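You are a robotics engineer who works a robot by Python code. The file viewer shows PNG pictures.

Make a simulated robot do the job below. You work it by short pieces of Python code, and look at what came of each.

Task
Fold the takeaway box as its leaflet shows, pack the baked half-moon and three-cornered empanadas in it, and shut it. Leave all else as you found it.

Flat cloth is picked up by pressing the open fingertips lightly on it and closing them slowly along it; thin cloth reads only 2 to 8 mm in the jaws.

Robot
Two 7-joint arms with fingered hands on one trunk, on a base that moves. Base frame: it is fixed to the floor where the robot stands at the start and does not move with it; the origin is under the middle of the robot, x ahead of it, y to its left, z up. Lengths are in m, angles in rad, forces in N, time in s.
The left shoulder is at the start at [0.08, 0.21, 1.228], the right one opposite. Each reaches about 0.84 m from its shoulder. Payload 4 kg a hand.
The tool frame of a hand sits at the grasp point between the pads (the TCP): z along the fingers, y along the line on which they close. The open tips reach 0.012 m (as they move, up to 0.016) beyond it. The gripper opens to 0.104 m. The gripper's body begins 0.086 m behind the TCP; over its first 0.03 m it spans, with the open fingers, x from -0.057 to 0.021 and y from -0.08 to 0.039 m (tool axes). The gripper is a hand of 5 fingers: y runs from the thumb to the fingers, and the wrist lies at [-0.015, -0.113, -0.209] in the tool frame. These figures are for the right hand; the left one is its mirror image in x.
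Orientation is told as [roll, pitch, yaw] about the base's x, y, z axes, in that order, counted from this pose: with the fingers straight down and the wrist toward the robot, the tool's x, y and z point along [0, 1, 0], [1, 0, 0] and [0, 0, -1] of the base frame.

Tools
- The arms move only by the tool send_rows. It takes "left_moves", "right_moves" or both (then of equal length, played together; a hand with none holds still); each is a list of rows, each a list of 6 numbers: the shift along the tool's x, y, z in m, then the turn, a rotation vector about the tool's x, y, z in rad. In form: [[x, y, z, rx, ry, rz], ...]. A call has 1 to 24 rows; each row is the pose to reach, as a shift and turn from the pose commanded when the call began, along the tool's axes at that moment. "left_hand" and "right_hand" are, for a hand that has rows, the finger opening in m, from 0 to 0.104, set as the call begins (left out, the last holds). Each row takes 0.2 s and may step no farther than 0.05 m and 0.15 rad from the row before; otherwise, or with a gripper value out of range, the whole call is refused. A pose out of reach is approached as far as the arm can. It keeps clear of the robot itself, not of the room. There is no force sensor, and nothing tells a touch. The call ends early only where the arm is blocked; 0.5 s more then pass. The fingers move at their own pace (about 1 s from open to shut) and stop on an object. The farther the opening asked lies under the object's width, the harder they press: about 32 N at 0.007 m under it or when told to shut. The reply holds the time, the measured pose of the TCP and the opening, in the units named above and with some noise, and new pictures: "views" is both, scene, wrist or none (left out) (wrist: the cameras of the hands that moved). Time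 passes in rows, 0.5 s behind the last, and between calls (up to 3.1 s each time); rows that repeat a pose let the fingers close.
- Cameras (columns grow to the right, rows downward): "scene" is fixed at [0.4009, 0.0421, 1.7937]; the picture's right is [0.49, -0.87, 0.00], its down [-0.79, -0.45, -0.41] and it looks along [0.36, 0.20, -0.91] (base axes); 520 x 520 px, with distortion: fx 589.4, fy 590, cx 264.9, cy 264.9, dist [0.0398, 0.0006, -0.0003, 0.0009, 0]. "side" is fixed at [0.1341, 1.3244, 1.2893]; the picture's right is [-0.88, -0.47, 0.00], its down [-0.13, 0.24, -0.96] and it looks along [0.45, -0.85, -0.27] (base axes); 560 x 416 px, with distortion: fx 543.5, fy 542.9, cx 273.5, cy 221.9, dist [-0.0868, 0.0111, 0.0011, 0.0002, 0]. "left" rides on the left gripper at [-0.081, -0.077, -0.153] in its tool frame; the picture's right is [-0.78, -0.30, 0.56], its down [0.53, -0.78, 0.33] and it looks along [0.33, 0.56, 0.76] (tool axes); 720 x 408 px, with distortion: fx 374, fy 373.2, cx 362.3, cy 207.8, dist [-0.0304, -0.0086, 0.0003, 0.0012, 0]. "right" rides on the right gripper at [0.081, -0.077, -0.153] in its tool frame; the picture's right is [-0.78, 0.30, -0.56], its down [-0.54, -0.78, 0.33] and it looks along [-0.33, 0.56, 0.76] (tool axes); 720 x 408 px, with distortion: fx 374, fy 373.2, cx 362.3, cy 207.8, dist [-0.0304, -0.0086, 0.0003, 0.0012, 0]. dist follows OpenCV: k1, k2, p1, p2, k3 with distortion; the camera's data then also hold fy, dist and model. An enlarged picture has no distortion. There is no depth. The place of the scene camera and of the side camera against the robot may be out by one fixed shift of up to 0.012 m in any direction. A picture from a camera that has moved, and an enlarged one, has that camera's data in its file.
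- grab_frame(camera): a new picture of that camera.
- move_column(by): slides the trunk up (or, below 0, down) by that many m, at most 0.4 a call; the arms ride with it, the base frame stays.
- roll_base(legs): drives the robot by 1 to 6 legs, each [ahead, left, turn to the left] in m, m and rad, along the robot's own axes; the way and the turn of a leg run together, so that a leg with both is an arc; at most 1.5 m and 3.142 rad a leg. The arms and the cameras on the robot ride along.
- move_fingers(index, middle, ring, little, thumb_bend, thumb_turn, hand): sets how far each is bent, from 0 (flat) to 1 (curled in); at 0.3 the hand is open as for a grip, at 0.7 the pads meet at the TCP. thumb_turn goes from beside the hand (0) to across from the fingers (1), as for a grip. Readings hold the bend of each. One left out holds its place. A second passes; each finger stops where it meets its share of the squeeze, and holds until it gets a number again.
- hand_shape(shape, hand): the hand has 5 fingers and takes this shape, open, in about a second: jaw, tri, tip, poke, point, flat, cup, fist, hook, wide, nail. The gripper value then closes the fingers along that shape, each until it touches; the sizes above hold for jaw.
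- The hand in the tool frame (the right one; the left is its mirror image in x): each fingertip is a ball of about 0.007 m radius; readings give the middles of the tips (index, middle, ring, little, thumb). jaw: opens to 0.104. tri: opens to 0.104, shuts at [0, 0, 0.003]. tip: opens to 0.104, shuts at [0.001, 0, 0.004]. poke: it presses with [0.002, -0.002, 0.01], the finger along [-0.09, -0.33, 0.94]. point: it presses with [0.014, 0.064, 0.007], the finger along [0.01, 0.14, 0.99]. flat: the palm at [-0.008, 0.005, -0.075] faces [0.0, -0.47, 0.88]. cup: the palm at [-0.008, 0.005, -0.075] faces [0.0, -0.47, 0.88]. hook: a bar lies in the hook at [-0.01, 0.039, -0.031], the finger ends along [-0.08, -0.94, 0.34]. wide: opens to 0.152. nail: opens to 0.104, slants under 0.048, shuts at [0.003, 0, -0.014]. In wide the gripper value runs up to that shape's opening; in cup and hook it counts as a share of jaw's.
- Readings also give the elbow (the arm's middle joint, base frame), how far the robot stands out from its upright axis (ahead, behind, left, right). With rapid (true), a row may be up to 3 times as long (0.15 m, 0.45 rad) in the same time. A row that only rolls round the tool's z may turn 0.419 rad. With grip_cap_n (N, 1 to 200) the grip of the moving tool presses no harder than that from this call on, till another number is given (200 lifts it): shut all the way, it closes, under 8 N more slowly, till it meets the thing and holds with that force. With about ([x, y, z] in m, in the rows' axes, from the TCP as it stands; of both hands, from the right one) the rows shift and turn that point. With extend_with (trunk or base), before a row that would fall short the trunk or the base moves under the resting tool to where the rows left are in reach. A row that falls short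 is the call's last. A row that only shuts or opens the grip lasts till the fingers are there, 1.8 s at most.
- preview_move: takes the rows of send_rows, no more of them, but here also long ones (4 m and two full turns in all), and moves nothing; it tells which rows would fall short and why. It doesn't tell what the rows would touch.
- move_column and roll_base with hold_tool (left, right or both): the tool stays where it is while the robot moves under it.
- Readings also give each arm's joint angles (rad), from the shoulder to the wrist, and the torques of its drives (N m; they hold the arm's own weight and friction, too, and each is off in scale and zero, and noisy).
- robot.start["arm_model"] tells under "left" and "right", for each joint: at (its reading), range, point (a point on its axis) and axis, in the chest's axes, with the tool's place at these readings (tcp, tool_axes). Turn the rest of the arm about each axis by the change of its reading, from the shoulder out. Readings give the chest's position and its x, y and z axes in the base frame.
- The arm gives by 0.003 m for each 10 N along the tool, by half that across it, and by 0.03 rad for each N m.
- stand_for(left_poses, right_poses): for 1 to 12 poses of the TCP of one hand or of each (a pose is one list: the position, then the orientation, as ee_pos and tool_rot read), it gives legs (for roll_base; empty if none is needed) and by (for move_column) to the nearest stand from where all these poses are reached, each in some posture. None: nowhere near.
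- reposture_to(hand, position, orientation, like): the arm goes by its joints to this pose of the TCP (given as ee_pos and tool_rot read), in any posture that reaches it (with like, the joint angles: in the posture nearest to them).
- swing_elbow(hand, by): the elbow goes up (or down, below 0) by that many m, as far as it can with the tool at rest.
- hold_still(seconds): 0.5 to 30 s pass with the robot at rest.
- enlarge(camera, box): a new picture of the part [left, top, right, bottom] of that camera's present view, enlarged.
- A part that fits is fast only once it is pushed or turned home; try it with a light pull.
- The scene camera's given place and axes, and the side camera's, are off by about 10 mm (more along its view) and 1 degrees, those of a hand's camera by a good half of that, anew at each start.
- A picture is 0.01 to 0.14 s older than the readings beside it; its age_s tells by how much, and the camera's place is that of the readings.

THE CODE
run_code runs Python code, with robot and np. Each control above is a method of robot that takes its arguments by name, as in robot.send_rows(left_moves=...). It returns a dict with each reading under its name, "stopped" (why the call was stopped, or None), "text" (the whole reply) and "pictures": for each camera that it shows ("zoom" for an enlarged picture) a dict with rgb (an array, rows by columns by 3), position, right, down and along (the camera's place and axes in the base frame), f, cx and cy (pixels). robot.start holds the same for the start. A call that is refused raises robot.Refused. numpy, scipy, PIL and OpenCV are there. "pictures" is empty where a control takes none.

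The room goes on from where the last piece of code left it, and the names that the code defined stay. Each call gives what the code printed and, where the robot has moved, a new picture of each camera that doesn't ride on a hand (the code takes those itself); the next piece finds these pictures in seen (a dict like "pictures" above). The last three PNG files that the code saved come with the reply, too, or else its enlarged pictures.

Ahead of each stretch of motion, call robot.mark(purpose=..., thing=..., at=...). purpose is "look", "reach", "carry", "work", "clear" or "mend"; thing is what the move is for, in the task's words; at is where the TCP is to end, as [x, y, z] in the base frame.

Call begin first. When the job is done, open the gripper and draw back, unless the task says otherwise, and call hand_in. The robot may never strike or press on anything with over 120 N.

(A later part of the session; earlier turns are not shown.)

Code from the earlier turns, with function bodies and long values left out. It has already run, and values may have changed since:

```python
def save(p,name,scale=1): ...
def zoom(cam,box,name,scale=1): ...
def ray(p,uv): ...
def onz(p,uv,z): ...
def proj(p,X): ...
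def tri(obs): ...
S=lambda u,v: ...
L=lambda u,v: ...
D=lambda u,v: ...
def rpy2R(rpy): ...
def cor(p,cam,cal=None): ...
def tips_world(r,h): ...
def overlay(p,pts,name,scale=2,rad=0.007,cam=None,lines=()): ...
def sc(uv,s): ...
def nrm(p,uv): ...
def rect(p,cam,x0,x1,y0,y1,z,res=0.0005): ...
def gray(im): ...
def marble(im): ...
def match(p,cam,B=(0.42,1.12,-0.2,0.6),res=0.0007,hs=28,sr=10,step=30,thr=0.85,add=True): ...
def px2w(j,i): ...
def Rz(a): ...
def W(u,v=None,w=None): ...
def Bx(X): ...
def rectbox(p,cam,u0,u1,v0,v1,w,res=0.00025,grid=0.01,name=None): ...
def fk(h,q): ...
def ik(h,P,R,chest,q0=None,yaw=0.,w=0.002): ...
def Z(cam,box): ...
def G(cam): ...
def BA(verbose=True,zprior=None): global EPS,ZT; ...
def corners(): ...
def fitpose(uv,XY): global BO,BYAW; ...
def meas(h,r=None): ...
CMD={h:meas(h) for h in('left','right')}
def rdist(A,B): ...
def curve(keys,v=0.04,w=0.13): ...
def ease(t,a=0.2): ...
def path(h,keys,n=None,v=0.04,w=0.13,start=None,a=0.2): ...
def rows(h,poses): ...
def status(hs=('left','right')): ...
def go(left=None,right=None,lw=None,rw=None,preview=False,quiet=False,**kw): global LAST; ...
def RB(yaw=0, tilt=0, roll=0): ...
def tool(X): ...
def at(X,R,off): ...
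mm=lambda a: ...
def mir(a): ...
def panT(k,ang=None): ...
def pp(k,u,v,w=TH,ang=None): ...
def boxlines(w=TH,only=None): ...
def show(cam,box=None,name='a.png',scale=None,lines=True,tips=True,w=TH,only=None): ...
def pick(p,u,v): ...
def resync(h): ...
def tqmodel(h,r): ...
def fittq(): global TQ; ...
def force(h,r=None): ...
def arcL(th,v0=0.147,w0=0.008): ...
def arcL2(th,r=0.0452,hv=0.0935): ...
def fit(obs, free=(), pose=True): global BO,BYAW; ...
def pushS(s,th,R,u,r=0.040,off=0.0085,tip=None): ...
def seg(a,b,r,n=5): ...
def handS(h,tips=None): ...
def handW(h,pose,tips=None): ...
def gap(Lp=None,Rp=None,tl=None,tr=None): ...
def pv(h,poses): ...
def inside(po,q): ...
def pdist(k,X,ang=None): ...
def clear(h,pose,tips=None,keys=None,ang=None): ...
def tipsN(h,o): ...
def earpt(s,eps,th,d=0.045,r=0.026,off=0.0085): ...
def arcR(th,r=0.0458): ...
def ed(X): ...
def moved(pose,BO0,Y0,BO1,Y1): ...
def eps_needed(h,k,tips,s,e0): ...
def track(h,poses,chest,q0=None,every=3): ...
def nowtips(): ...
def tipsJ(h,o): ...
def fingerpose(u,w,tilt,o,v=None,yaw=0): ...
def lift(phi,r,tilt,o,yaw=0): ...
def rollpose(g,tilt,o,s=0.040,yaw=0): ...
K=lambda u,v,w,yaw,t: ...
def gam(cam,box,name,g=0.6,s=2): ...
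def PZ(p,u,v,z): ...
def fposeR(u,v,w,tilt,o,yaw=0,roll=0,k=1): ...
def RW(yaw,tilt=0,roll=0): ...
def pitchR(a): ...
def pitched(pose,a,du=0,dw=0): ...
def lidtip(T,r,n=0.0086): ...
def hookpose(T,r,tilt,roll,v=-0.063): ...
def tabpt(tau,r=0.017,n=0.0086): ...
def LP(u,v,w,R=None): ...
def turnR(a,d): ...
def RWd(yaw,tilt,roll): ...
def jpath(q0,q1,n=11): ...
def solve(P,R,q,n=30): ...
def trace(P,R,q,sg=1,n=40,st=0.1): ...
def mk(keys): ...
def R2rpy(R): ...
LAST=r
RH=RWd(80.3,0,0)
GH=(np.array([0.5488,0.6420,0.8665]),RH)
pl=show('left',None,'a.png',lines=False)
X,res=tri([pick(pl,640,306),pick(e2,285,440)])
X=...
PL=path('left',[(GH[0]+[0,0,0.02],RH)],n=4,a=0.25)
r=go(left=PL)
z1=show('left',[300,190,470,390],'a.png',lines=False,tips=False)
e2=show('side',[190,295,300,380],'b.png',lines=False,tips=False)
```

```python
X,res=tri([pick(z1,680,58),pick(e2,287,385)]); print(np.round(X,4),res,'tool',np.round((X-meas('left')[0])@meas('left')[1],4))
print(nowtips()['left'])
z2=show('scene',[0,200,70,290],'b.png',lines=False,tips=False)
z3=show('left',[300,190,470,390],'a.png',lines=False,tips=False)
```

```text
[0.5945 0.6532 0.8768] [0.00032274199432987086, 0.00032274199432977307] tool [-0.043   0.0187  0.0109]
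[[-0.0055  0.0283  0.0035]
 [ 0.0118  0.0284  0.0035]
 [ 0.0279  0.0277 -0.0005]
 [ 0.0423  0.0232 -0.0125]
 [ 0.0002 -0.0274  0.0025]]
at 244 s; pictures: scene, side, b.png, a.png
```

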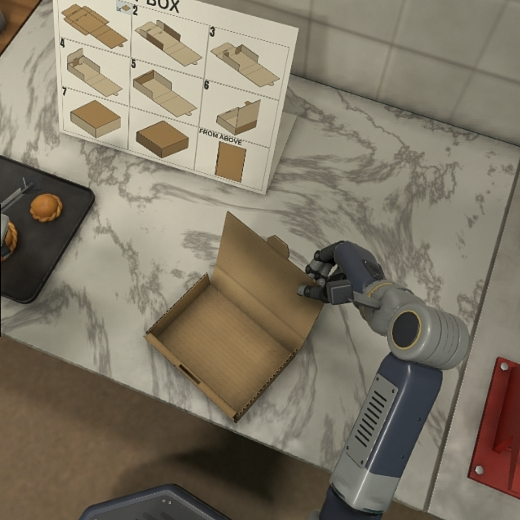

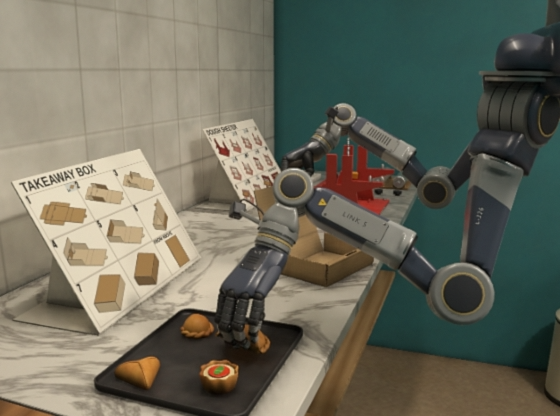

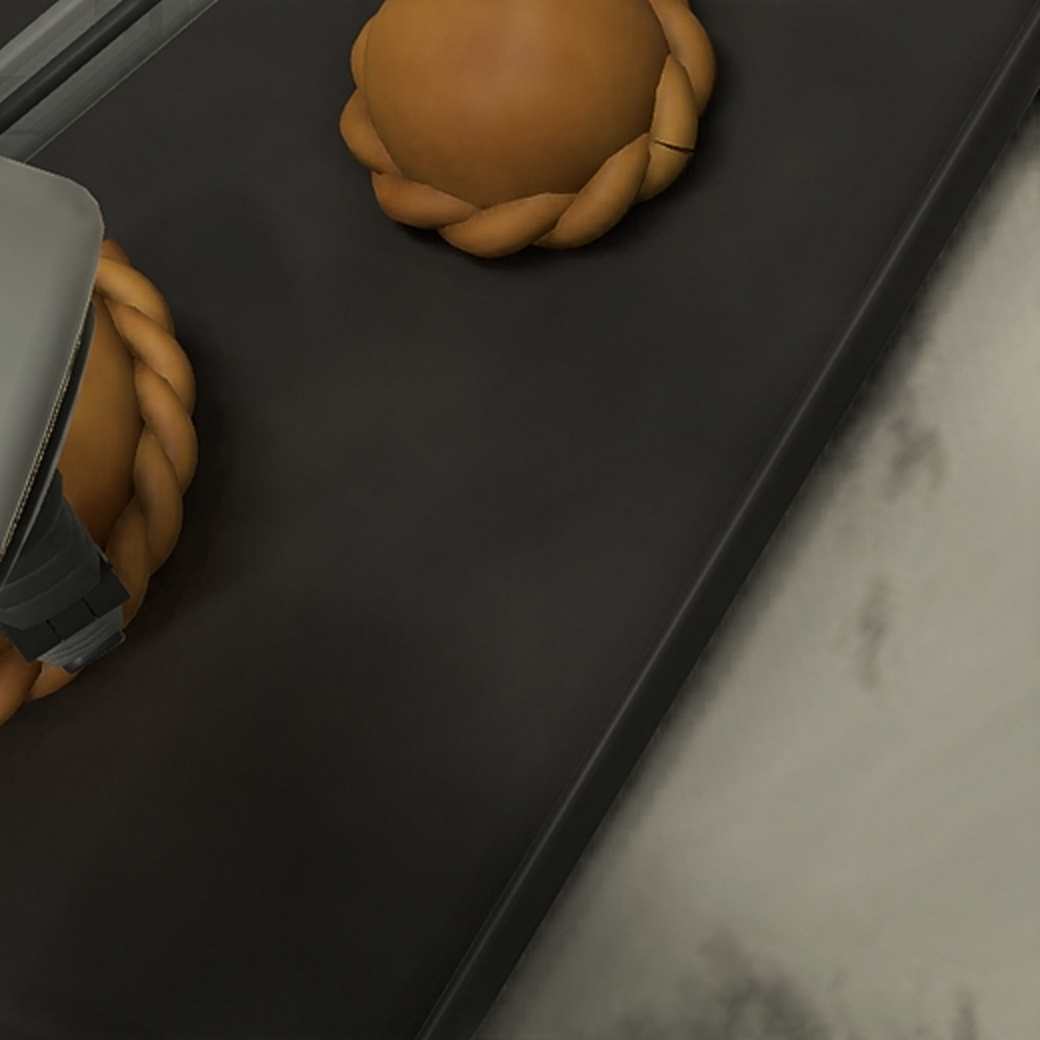

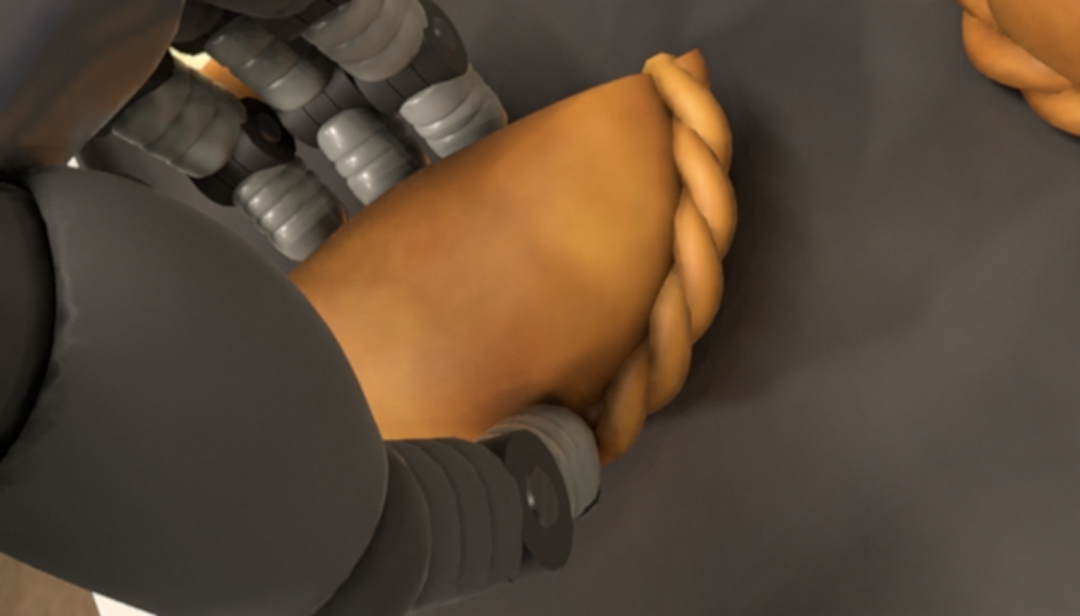

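```python
import inspect
status()
p1=show('left',None,'a.png',scale=1.5,lines=False)
p2=show('scene',None,'b.png',scale=2)
p3=show('side',[150,120,450,343],'c.png',scale=2,lines=False)
print(LAST['text'])
```

```text
left box [-58.5 412.6  38. ] dev mm [0.1 0.2 1.2] rot [-0.001  0.001 -0.004] w 0.0403 tips(box) [[-53.4, 439.8, 34.2], [-58.3, 383.5, 34.3]] tq [-0.33, 9.11, 2.05, 5.23, -1.12, 0.42, 0.02]
right box [201.  -58.4 157.2] dev mm [0.7 2.1 2.1] rot [0.005 0.003 0.001] w 0.0006 tips(box) [[198.7, -59.1, 163.8], [184.1, -60.6, 158.9]] tq [-0.37, 11.95, 0.53, 4.34, 0.48, 0.27, -0.24]
clock: 243.5
left_ee_pos: [0.5489, 0.6422, 0.8877]
left_tool_rot: [0.001, 0.001, 1.397]
left_width: 0.0403
left_shape: jaw
left_bend: [0.55, 0.55, 0.56, 0.6, 0.55, 1.0]
left_fingertips: [[-0.0058, 0.0271, 0.0038], [0.0111, 0.0269, 0.0038], [0.0269, 0.0262, 0.0002], [0.042, 0.0222, -0.0121], [0.0006, -0.0291, 0.0038]]
left_joint angles: [1.101, 0.527, -0.869, 1.653, -0.19, -1.721, 1.094]
left_joint torques: [-0.33, 9.11, 2.05, 5.23, -1.12, 0.42, 0.02]
left_elbow: [0.2452, 0.5076, 0.9613]
right_ee_pos: [0.7089, 0.1288, 1.0069]
right_tool_rot: [0.617, 0.001, 0.385]
right_width: 0.0006
right_shape: fingers
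right_bend: [0.75, 0.8, 0.78, 1.0, 0.65, 0.98]
right_fingertips: [[0.0044, -0.0023, -0.0049], [-0.0106, -0.0102, -0.015], [-0.0248, -0.009, -0.0148], [-0.0367, -0.0095, -0.0671], [0.0071, -0.0153, 0.003]]
right_joint angles: [0.087, 0.815, -0.166, 1.265, 0.801, -1.492, 0.07]
right_joint torques: [-0.37, 11.95, 0.53, 4.34, 0.48, 0.27, -0.24]
right_elbow: [0.3997, -0.0654, 1.0102]
left joints allow a turn about the tool's z of: [4.014, -0.524]
trunk travel left (down, up): [-0.604, 0.236]
robot x, y, heading: [0.1151, 0.1652, 0.007]
stands out: [0.659, 0.27, 0.542, 0.281]
chest position: [0.119, 0.1666, 1.2296]
chest axes: [[1.0, 0.0015, -0.0025], [-0.0015, 1.0, -0.0007], [0.0025, 0.0007, 1.0]]
at 244 s; pictures: a.png, b.png, c.png
```

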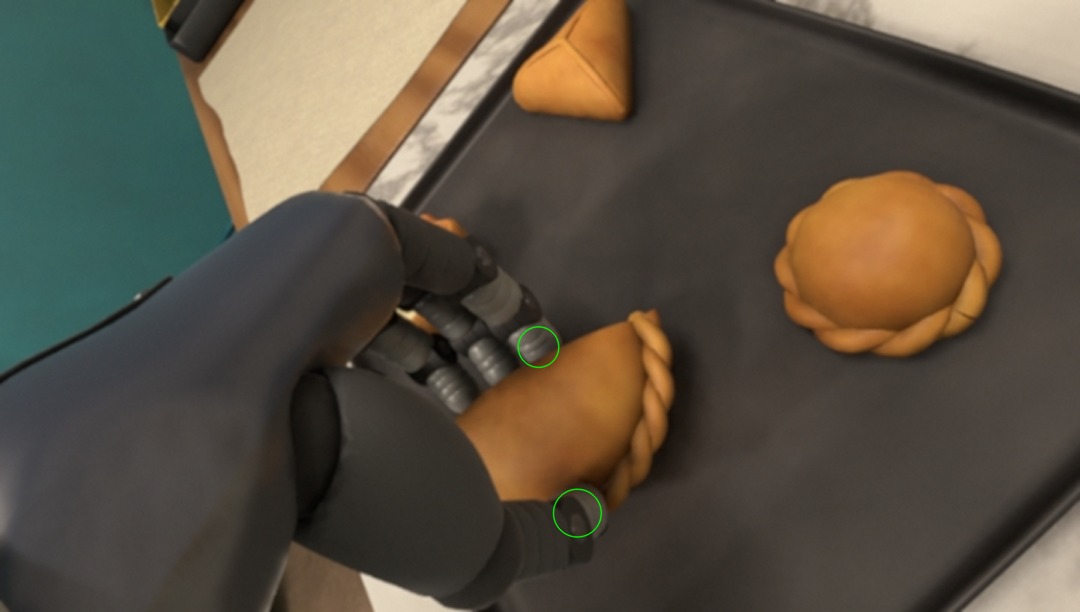

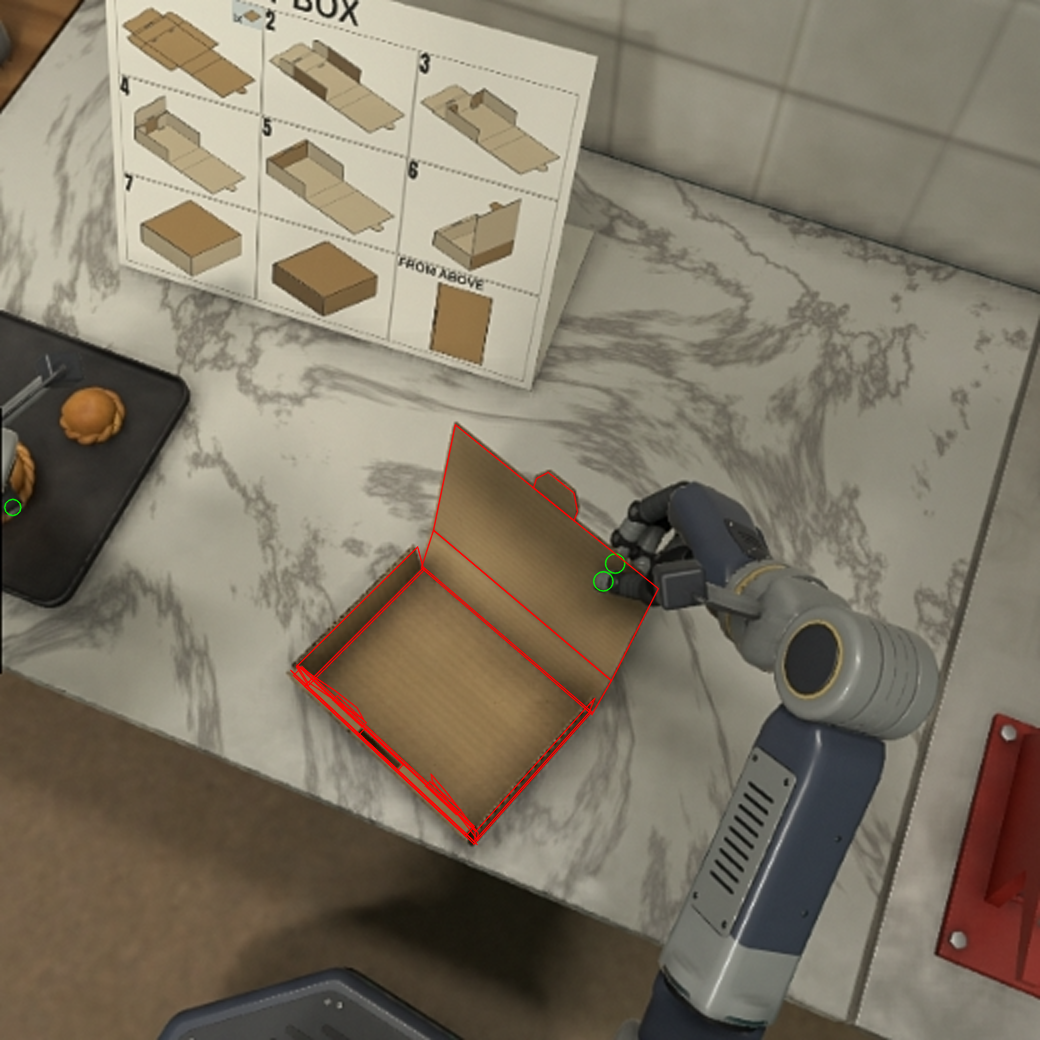

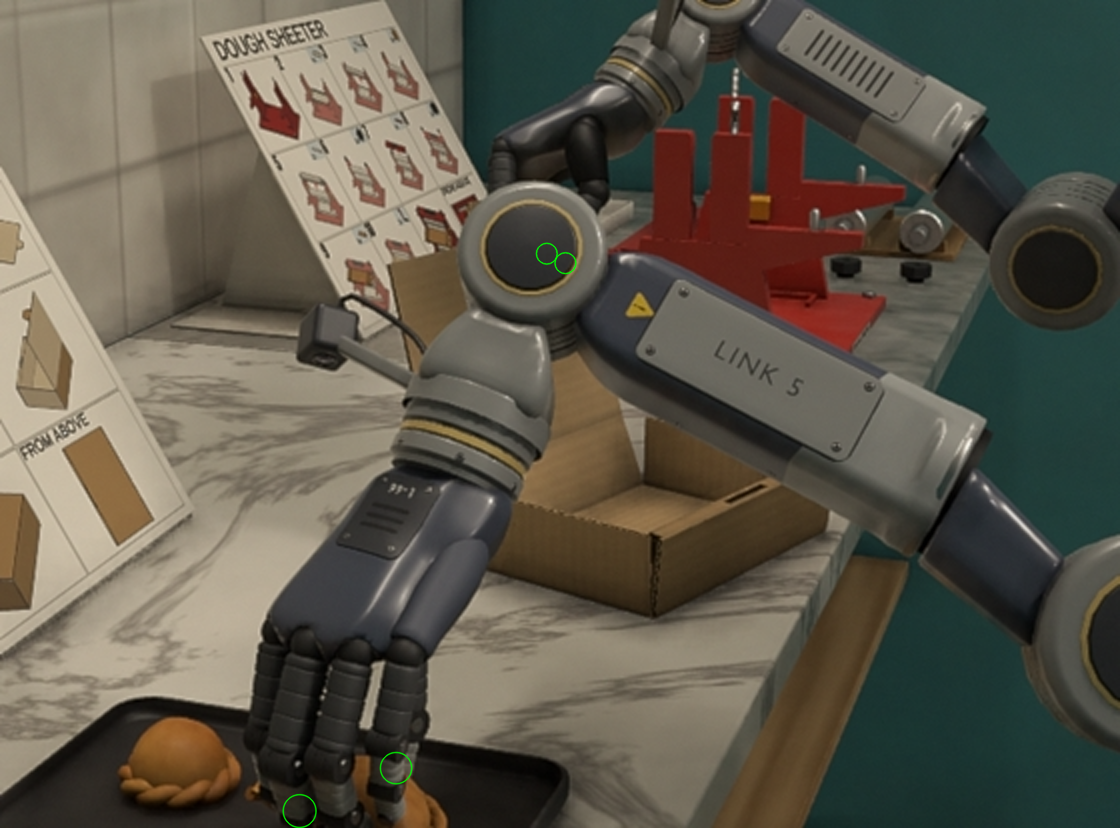

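```python
p1=gam('left',[270,170,500,370],'a.png',g=0.7,s=1.5)
p2=gam('side',[170,290,320,402],'b.png',g=0.7,s=2)
p3=gam('scene',[0,170,110,290],'c.png',g=0.7,s=1.6)
print(p1['rgb'].shape,p2['rgb'].shape,p3['rgb'].shape)
```

```text
(411, 720, 3) (414, 560, 3) (520, 520, 3)
at 244 s; pictures: a.png, b.png, c.png
```

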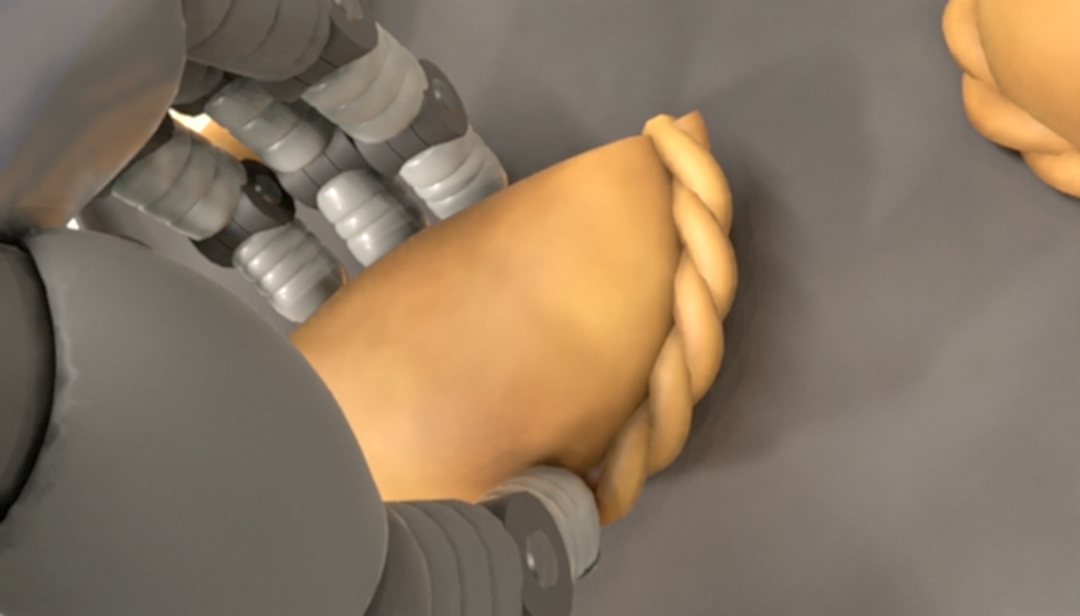

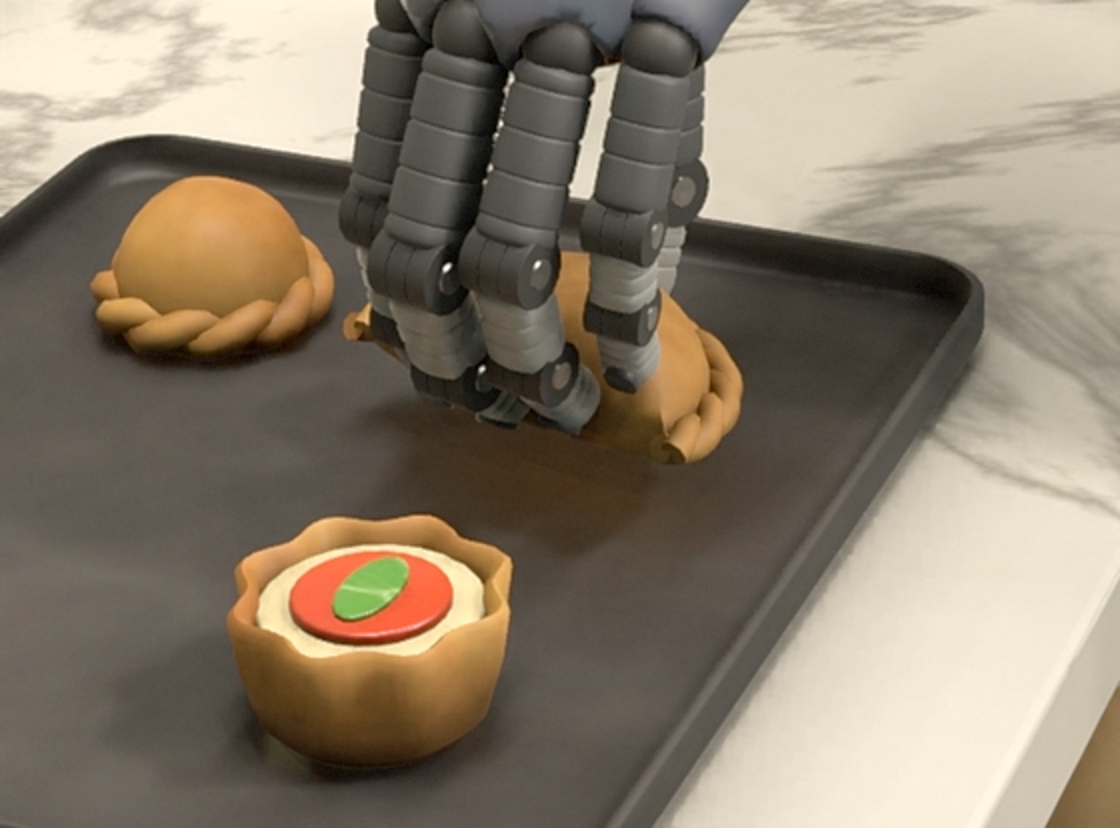

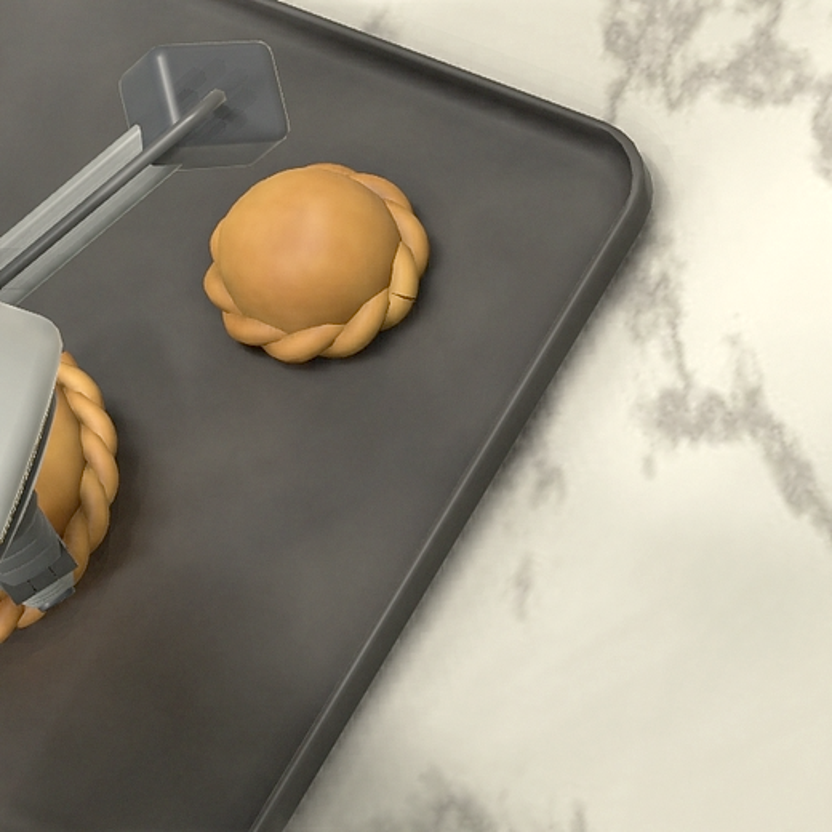

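```python
print(CMD['left'][0],np.degrees(R2rpy(CMD['left'][1])))
Pp=W(0.080,0.033,0); Pp[2]=0.8740
Rp=RB(0,0,0)
keys=[(np.array([0.556,0.615,0.918]),RWd(74,0,0)),(np.array([0.572,0.50,0.946]),RWd(45,0,0)),(np.array([0.598,0.34,0.950]),RWd(5,0,0)),(np.r_[Pp[:2]+[-0.002,0.012],0.935],RB(1.5,0,0)),(np.r_[Pp[:2],0.900],Rp),(Pp,Rp)]
Lp=path('left',keys,v=0.028,w=0.11,a=0.22); print(len(Lp))
for P,R in Lp: print(np.round(P,3),np.round(Bx(P)*1e3),round(np.degrees(R2rpy(R))[2]))
print(gap(Lp))
r=go(left=Lp,preview=True)
```

```text
[0.5488 0.642  0.8865] [ 0.   0.  80.3]
23
[0.549 0.64  0.889] [-58. 411.  39.] 80
[0.551 0.636 0.896] [-55. 406.  47.] 79
[0.553 0.627 0.908] [-51. 398.  58.] 77
[0.556 0.614 0.919] [-46. 386.  69.] 74
[0.56  0.594 0.927] [-38. 368.  77.] 69
[0.563 0.57  0.935] [-30. 344.  85.] 63
[0.566 0.544 0.941] [-22. 319.  91.] 56
[0.57  0.517 0.945] [-13. 294.  95.] 49
[0.573 0.492 0.946] [ -5. 270.  97.] 43
[0.577 0.467 0.947] [  4. 247.  98.] 37
[0.582 0.443 0.948] [ 13. 224.  99.] 30
[0.586 0.418 0.949] [ 23. 200.  99.] 24
[0.59  0.393 0.95 ] [ 32. 177. 100.] 17
[0.594 0.368 0.95 ] [ 41. 153. 100.] 11
[0.598 0.342 0.95 ] [ 50. 128. 100.] 5
[0.601 0.312 0.949] [ 59. 100.  99.] 0
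[0.604 0.281 0.944] [68. 70. 94.] -6
[0.606 0.258 0.937] [75. 47. 87.] -10
[0.608 0.246 0.92 ] [79. 36. 70.] -11
[0.609 0.243 0.899] [80. 33. 49.] -12
[0.609 0.243 0.885] [80. 33. 35.] -12
[0.609 0.243 0.877] [80. 33. 27.] -12
[0.609 0.243 0.874] [80. 33. 24.] -12
[386. 384. 377. 363. 343. 320. 297. 277. 259. 244. 228. 213. 199. 186. 174. 161. 136. 113. 103. 103. 107. 111. 112.]
23 rows: every row is in reach
left fingertips at the last pose, as now bent (base frame): [[0.633, 0.233, 0.87], [0.636, 0.249, 0.87], [0.639, 0.265, 0.874], [0.638, 0.281, 0.886], [0.579, 0.25, 0.871]]
at 244 s; pictures: scene, side
```

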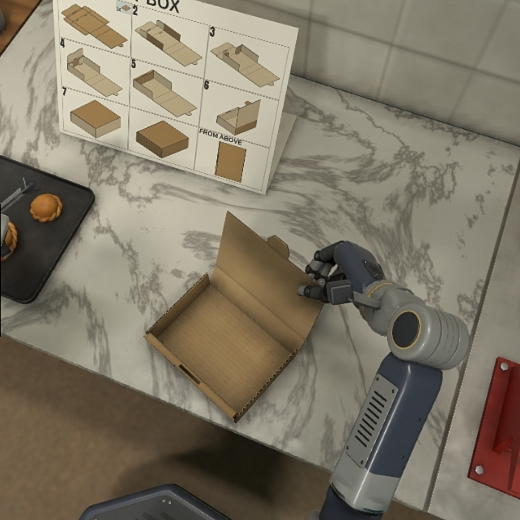

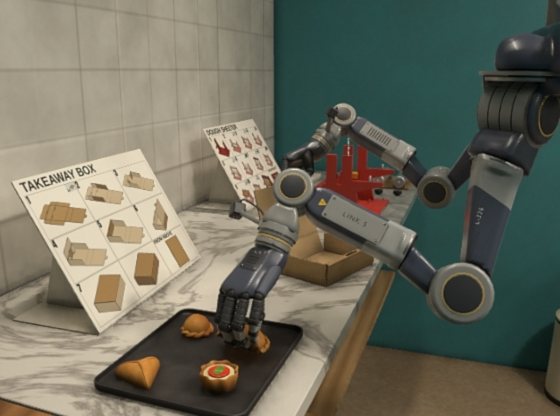

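```python
Pp[2]=0.8720
keys[-1]=(Pp,Rp)
Lp=path('left',keys,n=24,v=0.028,w=0.11,a=0.22)
robot.mark(purpose='carry',thing='half-moon empanada',at=[float(x) for x in Pp])
r=go(left=Lp)
print(LAST['left_joint angles'],LAST['left_fingertips'],force('left'),force('right'))
p1=show('left',None,'a.png',scale=1.5)
p2=show('right',None,'b.png',scale=1.5)
p3=show('scene',[130,230,350,450],'c.png',scale=2)
```

```text
left box [79.4 35.1 23.2] dev mm [-0.2  2.2  0.9] rot [0.001 0.008 0.005] w 0.0399 tips(box) [[106.5, 29.4, 19.2], [50.2, 35.6, 19.7]] tq [-0.13, 6.81, 2.91, 5.7, -0.64, 0.88, 0.0]
right box [201.  -58.6 157.2] dev mm [0.6 1.9 2.1] rot [0.005 0.003 0.001] w 0.0005 tips(box) [[198.7, -59.3, 163.8], [184.1, -60.8, 158.9]] tq [0.21, 12.22, 0.55, 4.26, 0.33, 0.24, -0.28]
[0.625, 0.532, -1.234, 1.77, 0.204, -1.36, 0.532] [[-0.0058, 0.0271, 0.0038], [0.0111, 0.0269, 0.0038], [0.0267, 0.025, 0.0], [0.042, 0.0222, -0.0121], [0.0006, -0.0291, 0.0038]] [-1.  -0.6 -0.9] [0.7 0.8 2.7]
at 249 s; pictures: scene, side, a.png, b.png, c.png
```

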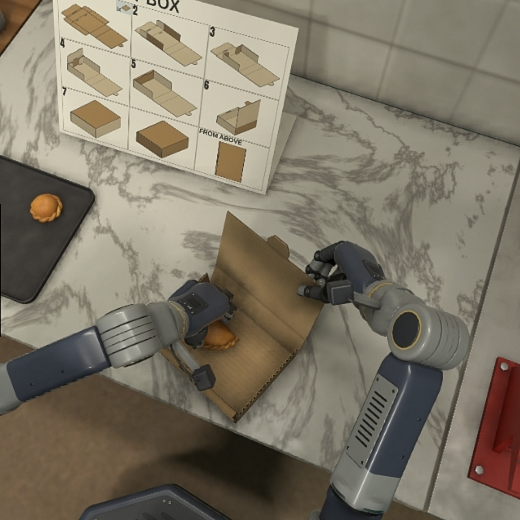

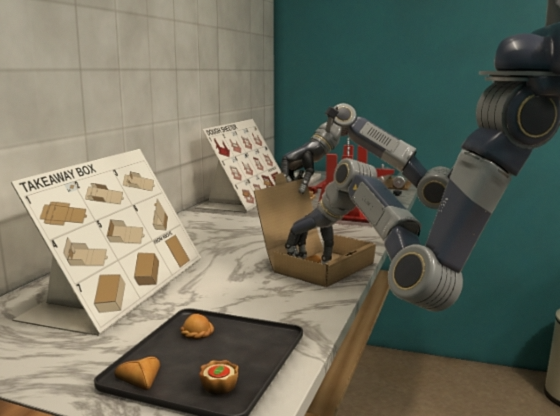

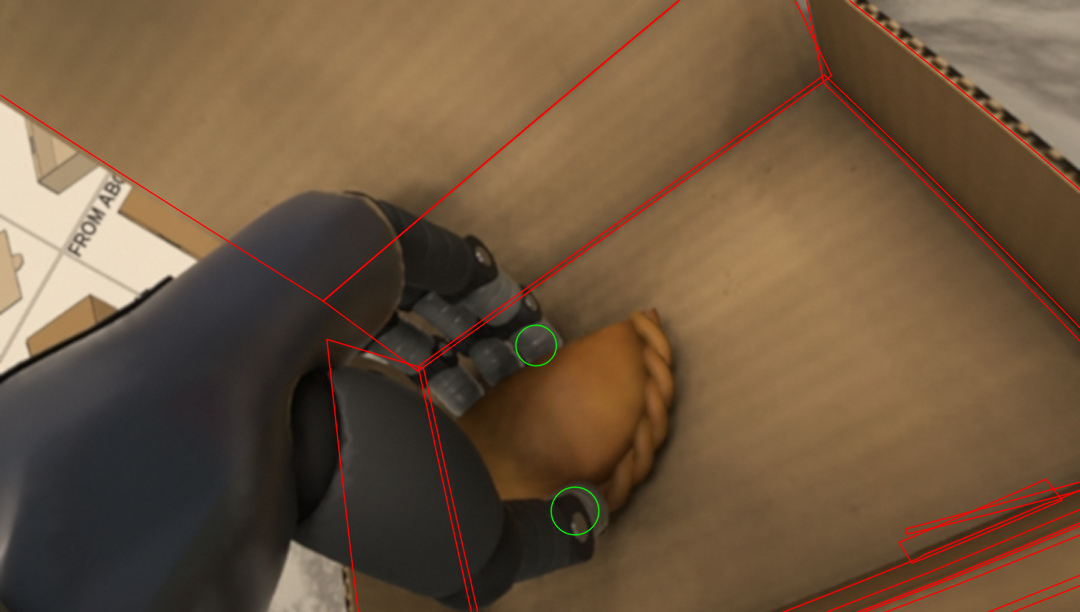

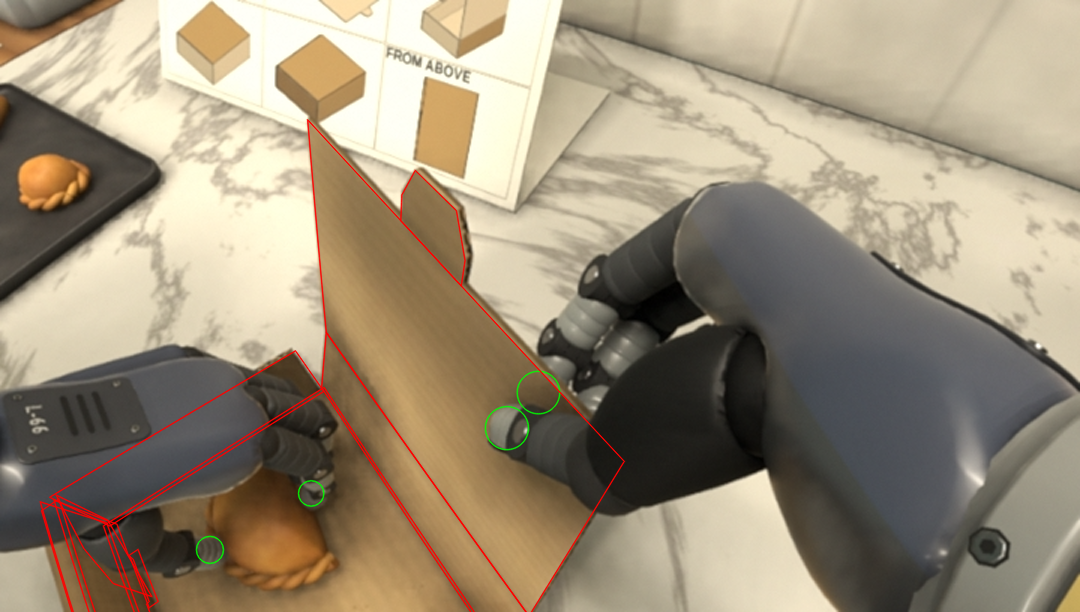

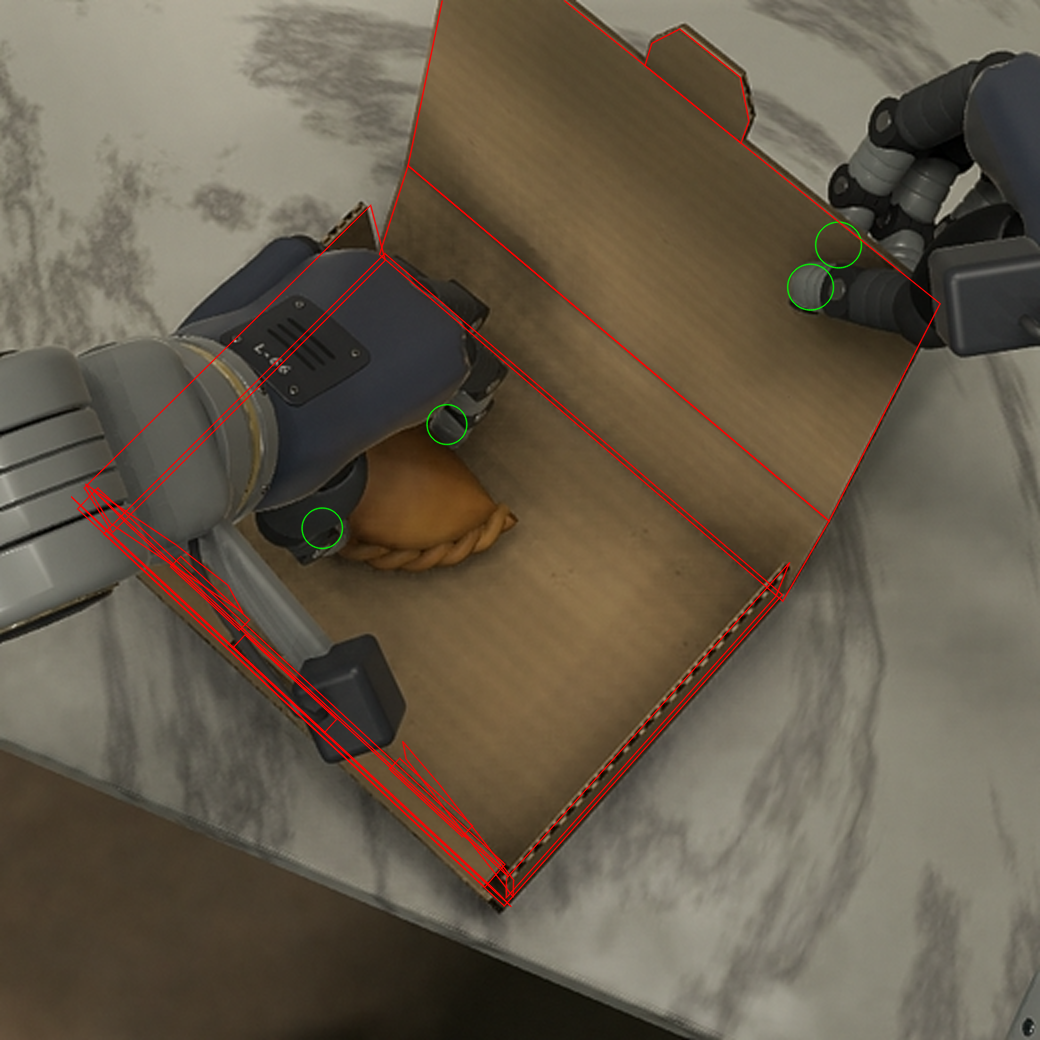

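```python
pT=gam('side',[100,345,180,404],'a.png',g=0.8,s=2)
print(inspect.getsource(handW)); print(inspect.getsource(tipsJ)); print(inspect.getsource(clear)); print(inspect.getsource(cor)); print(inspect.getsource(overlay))
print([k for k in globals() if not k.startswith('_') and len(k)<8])
```

```text
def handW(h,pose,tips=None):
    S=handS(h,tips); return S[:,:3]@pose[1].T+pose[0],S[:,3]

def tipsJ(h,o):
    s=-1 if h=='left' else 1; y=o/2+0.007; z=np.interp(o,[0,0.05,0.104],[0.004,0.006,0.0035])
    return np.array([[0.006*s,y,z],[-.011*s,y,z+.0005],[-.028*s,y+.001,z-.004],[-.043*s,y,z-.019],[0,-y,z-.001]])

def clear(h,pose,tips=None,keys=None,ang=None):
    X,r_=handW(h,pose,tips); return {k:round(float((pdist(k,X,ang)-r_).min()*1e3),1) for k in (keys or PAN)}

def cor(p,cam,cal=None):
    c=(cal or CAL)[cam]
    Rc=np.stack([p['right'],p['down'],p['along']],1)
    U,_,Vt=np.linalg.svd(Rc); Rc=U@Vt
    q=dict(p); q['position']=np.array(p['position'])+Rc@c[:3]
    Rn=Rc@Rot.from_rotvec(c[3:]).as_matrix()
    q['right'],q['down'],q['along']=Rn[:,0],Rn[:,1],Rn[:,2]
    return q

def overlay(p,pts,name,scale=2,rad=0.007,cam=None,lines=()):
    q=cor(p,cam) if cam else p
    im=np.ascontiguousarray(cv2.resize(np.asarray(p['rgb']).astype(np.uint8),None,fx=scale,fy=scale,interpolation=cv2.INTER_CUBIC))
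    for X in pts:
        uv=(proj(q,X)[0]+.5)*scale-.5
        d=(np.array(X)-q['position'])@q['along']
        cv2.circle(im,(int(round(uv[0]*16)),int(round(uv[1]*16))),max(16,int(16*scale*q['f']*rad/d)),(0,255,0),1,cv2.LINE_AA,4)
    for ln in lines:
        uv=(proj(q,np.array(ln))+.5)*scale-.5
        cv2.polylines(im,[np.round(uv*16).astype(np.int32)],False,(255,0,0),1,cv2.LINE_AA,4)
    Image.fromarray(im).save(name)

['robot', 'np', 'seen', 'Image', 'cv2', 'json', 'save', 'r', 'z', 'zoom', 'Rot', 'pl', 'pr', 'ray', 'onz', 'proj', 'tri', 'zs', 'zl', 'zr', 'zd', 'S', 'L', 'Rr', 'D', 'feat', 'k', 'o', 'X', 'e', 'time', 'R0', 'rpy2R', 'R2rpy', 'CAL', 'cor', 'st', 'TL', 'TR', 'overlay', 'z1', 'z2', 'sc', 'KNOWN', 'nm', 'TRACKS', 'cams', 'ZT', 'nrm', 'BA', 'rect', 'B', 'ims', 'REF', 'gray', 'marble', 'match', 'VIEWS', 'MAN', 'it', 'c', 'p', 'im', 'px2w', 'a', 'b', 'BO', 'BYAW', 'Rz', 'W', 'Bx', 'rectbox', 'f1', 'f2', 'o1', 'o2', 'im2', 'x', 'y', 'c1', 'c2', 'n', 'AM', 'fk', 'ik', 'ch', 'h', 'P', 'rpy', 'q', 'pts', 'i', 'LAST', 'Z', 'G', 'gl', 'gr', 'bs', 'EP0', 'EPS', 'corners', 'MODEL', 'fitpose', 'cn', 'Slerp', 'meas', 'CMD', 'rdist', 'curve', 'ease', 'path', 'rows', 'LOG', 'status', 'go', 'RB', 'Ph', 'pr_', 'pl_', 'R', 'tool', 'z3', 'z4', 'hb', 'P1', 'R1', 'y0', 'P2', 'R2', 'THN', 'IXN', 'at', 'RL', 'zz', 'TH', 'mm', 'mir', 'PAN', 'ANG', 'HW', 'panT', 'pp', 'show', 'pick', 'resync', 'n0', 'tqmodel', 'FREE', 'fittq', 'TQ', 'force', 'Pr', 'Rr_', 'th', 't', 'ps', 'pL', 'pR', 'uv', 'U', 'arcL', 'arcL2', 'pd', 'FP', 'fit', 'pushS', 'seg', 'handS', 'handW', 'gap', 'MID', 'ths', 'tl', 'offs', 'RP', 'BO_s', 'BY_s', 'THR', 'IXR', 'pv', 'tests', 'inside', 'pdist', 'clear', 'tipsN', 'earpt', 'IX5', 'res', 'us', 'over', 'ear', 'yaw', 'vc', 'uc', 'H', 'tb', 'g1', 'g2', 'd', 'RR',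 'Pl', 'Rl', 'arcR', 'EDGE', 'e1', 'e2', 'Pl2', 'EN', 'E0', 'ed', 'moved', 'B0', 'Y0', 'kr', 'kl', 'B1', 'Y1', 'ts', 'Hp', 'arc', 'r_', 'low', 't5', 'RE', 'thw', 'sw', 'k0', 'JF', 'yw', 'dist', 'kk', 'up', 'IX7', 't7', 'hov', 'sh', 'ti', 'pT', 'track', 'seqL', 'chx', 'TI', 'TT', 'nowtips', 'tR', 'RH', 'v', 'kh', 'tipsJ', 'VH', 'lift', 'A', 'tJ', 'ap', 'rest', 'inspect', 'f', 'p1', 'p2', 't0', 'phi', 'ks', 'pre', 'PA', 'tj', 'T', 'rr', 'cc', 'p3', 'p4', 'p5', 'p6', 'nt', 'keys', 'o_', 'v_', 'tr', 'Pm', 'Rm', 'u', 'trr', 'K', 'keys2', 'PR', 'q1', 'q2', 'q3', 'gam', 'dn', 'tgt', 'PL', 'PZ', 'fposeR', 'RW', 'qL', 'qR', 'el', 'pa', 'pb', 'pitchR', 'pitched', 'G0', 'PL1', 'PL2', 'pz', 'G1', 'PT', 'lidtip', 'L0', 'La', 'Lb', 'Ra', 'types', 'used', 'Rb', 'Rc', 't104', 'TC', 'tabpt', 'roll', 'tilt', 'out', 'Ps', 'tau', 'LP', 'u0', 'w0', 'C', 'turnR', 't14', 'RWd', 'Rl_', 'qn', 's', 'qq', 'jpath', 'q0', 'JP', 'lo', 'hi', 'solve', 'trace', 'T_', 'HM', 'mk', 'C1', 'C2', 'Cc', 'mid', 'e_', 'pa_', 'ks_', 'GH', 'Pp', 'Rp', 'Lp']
at 249 s; pictures: a.png
```

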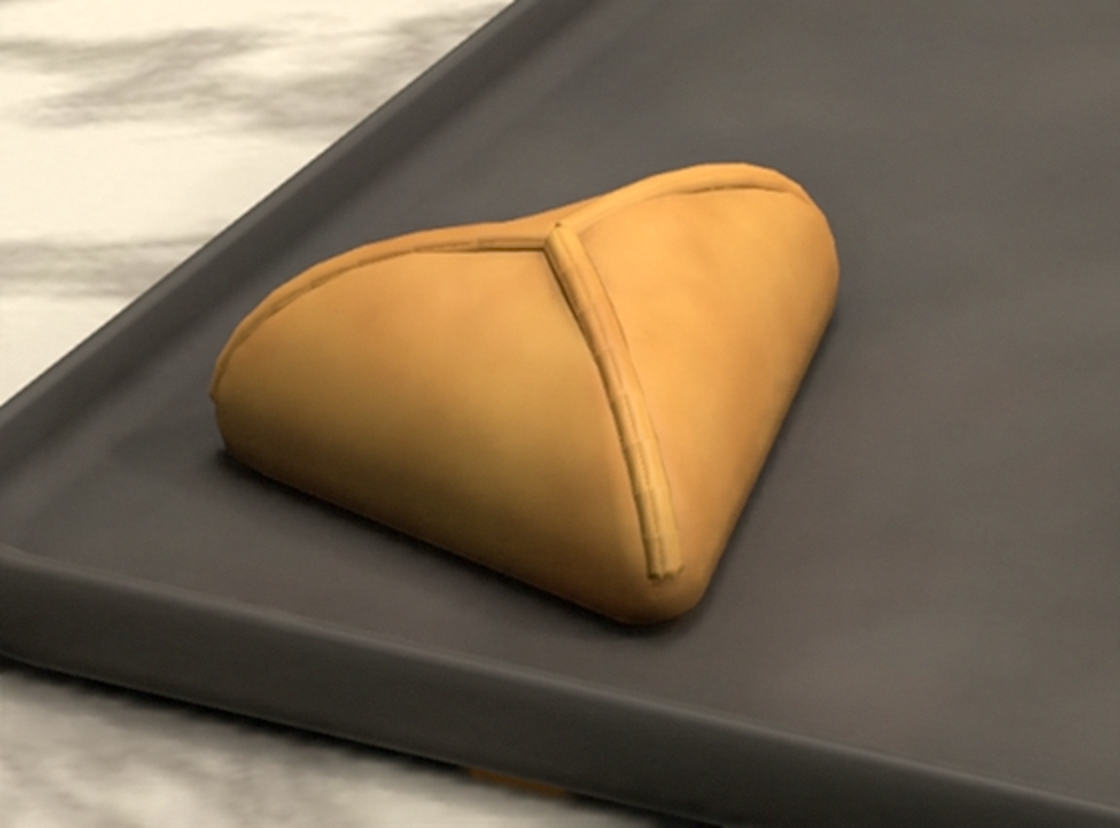

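```python
Pd=Pp.copy(); Pd[2]=0.8668
A_=np.array([0.670,0.806]);B_=np.array([0.608,0.809]);C_=np.array([0.639,0.747])
mid=(B_+C_)/2; GTc=(mid+A_)/2; print(GTc,np.degrees(np.arctan2(*(A_-mid)[::-1])))
Hv=(np.array([0.636,0.778,0.915]),RWd(30,0,0))
ks=[(np.r_[Pd[:2],0.900],Rp),(np.r_[Pd[:2]+[0,0.02],0.930],RB(1,0,0)),(np.array([0.612,0.36,0.942]),RWd(-2,0,0)),(np.array([0.625,0.60,0.945]),RWd(18,0,0)),(np.array([0.633,0.74,0.935]),RWd(28,0,0)),Hv]
Lp=[(Pd,Rp)]*2+path('left',ks,v=0.042,w=0.12,a=0.22,start=(Pd,Rp)); print(len(Lp))
r=go(left=Lp,preview=True)
# leaflet stand clearance
a=np.array([0.884,0.300]);b=np.array([0.80,0.71]);n_=np.array([b[1]-a[1],a[0]-b[0]]);n_/=np.linalg.norm(n_)
print([round(float((-(handW('left',p,tipsJ('left',0.07))[0][:,:2]-a)@n_).min()*1e3)) for p in Lp])
for p in Lp[:10]: print(np.round(Bx(p[0])*1e3),{k:v for k,v in clear('left',p,tipsJ('left',0.066)).items() if v<15})
```

```text
[0.6467 0.792 ] 31.05427111635275
21
21 rows: every row is in reach
left fingertips at the last pose, as now bent (base frame): [[0.662, 0.788, 0.912], [0.654, 0.802, 0.912], [0.644, 0.815, 0.916], [0.634, 0.827, 0.928], [0.611, 0.765, 0.913]]
[226, 226, 226, 226, 225, 221, 214, 206, 198, 190, 182, 174, 165, 154, 144, 134, 124, 116, 110, 106, 105]
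[80. 33. 17.] {'base': 1.4, 'sL': 10.6}
[80. 33. 17.] {'base': 1.4, 'sL': 10.6}
[80. 33. 22.] {'base': 6.5, 'sL': 11.9}
[80. 33. 37.] {'sL': 13.4}
[80. 35. 60.] {}
[75. 58. 82.] {}
[69. 94. 89.] {}
[ 62. 137.  92.] {}
[ 55. 177.  93.] {}
[ 49. 216.  94.] {}
at 249 s; pictures: scene, side
```

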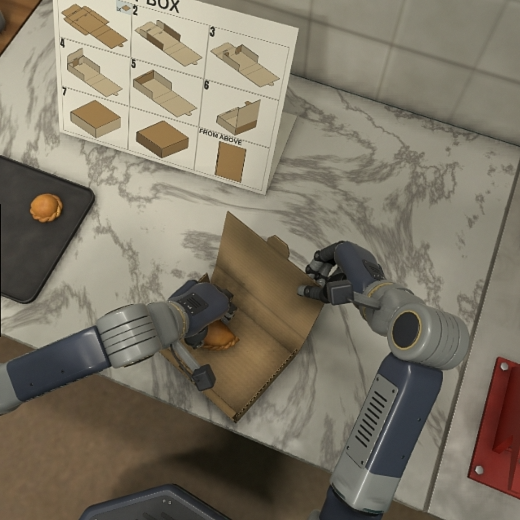

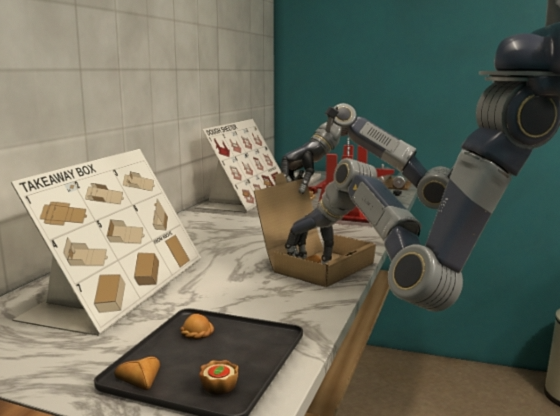

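```python
robot.mark(purpose='carry',thing='half-moon empanada',at=[float(x) for x in Pd])
r=go(left=path('left',[(Pd,Rp)],n=2))
print(force('left'),force('right'))
robot.mark(purpose='reach',thing='three-cornered empanada',at=[float(x) for x in Hv[0]])
r=go(left=Lp,lw=0.072)
print(LAST['left_joint angles'],LAST['left_fingertips'],force('left'),force('right'))
p1=show('left',None,'a.png',scale=1.5,lines=False)
p3=show('scene',[130,230,350,450],'c.png',scale=2)
```

```text
left box [79.1 33.4 18.3] dev mm [-0.8  0.6  1.2] rot [0.001 0.008 0.005] w 0.0401 tips(box) [[106.2, 27.8, 14.3], [51.3, 33.5, 15.1]] tq [0.0, 6.09, 2.22, 4.4, -0.36, 0.26, -0.09]
right box [200.8 -58.8 157.2] dev mm [0.4 1.8 2.1] rot [0.005 0.003 0.001] w 0.0005 tips(box) [[198.5, -59.4, 163.8], [183.9, -61.0, 158.9]] tq [-0.07, 12.24, 0.49, 3.95, 0.34, 0.28, -0.27]
[ 0.1 -1.2  2.7] [0.2 0.2 3.2]
left box [ -1.7 564.   66.1] dev mm [-1.1  1.2  0.8] rot [-0.004  0.006 -0.004] w 0.0715 tips(box) [[34.4, 587.2, 62.3], [-34.4, 535.1, 63.3]] tq [0.1, 12.97, 2.9, 5.69, -0.1, 1.02, 0.03]
right box [201.1 -58.5 157. ] dev mm [0.7 2.  1.9] rot [0.003 0.004 0.001] w 0.0005 tips(box) [[198.7, -59.1, 163.6], [184.2, -60.7, 158.7]] tq [-0.71, 12.33, 0.58, 4.12, 0.55, 0.36, -0.2]
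[1.171, 0.948, -0.733, 1.045, 0.606, -1.161, -0.016] [[-0.0064, 0.0424, 0.0036], [0.0114, 0.043, 0.0032], [0.0284, 0.0432, -0.0002], [0.0418, 0.0449, -0.0132], [-0.0001, -0.0437, 0.0032]] [ 0.  -1.2 -0.1] [ 0.1 -0.9  2.8]
at 255 s; pictures: scene, side, a.png, c.png
```

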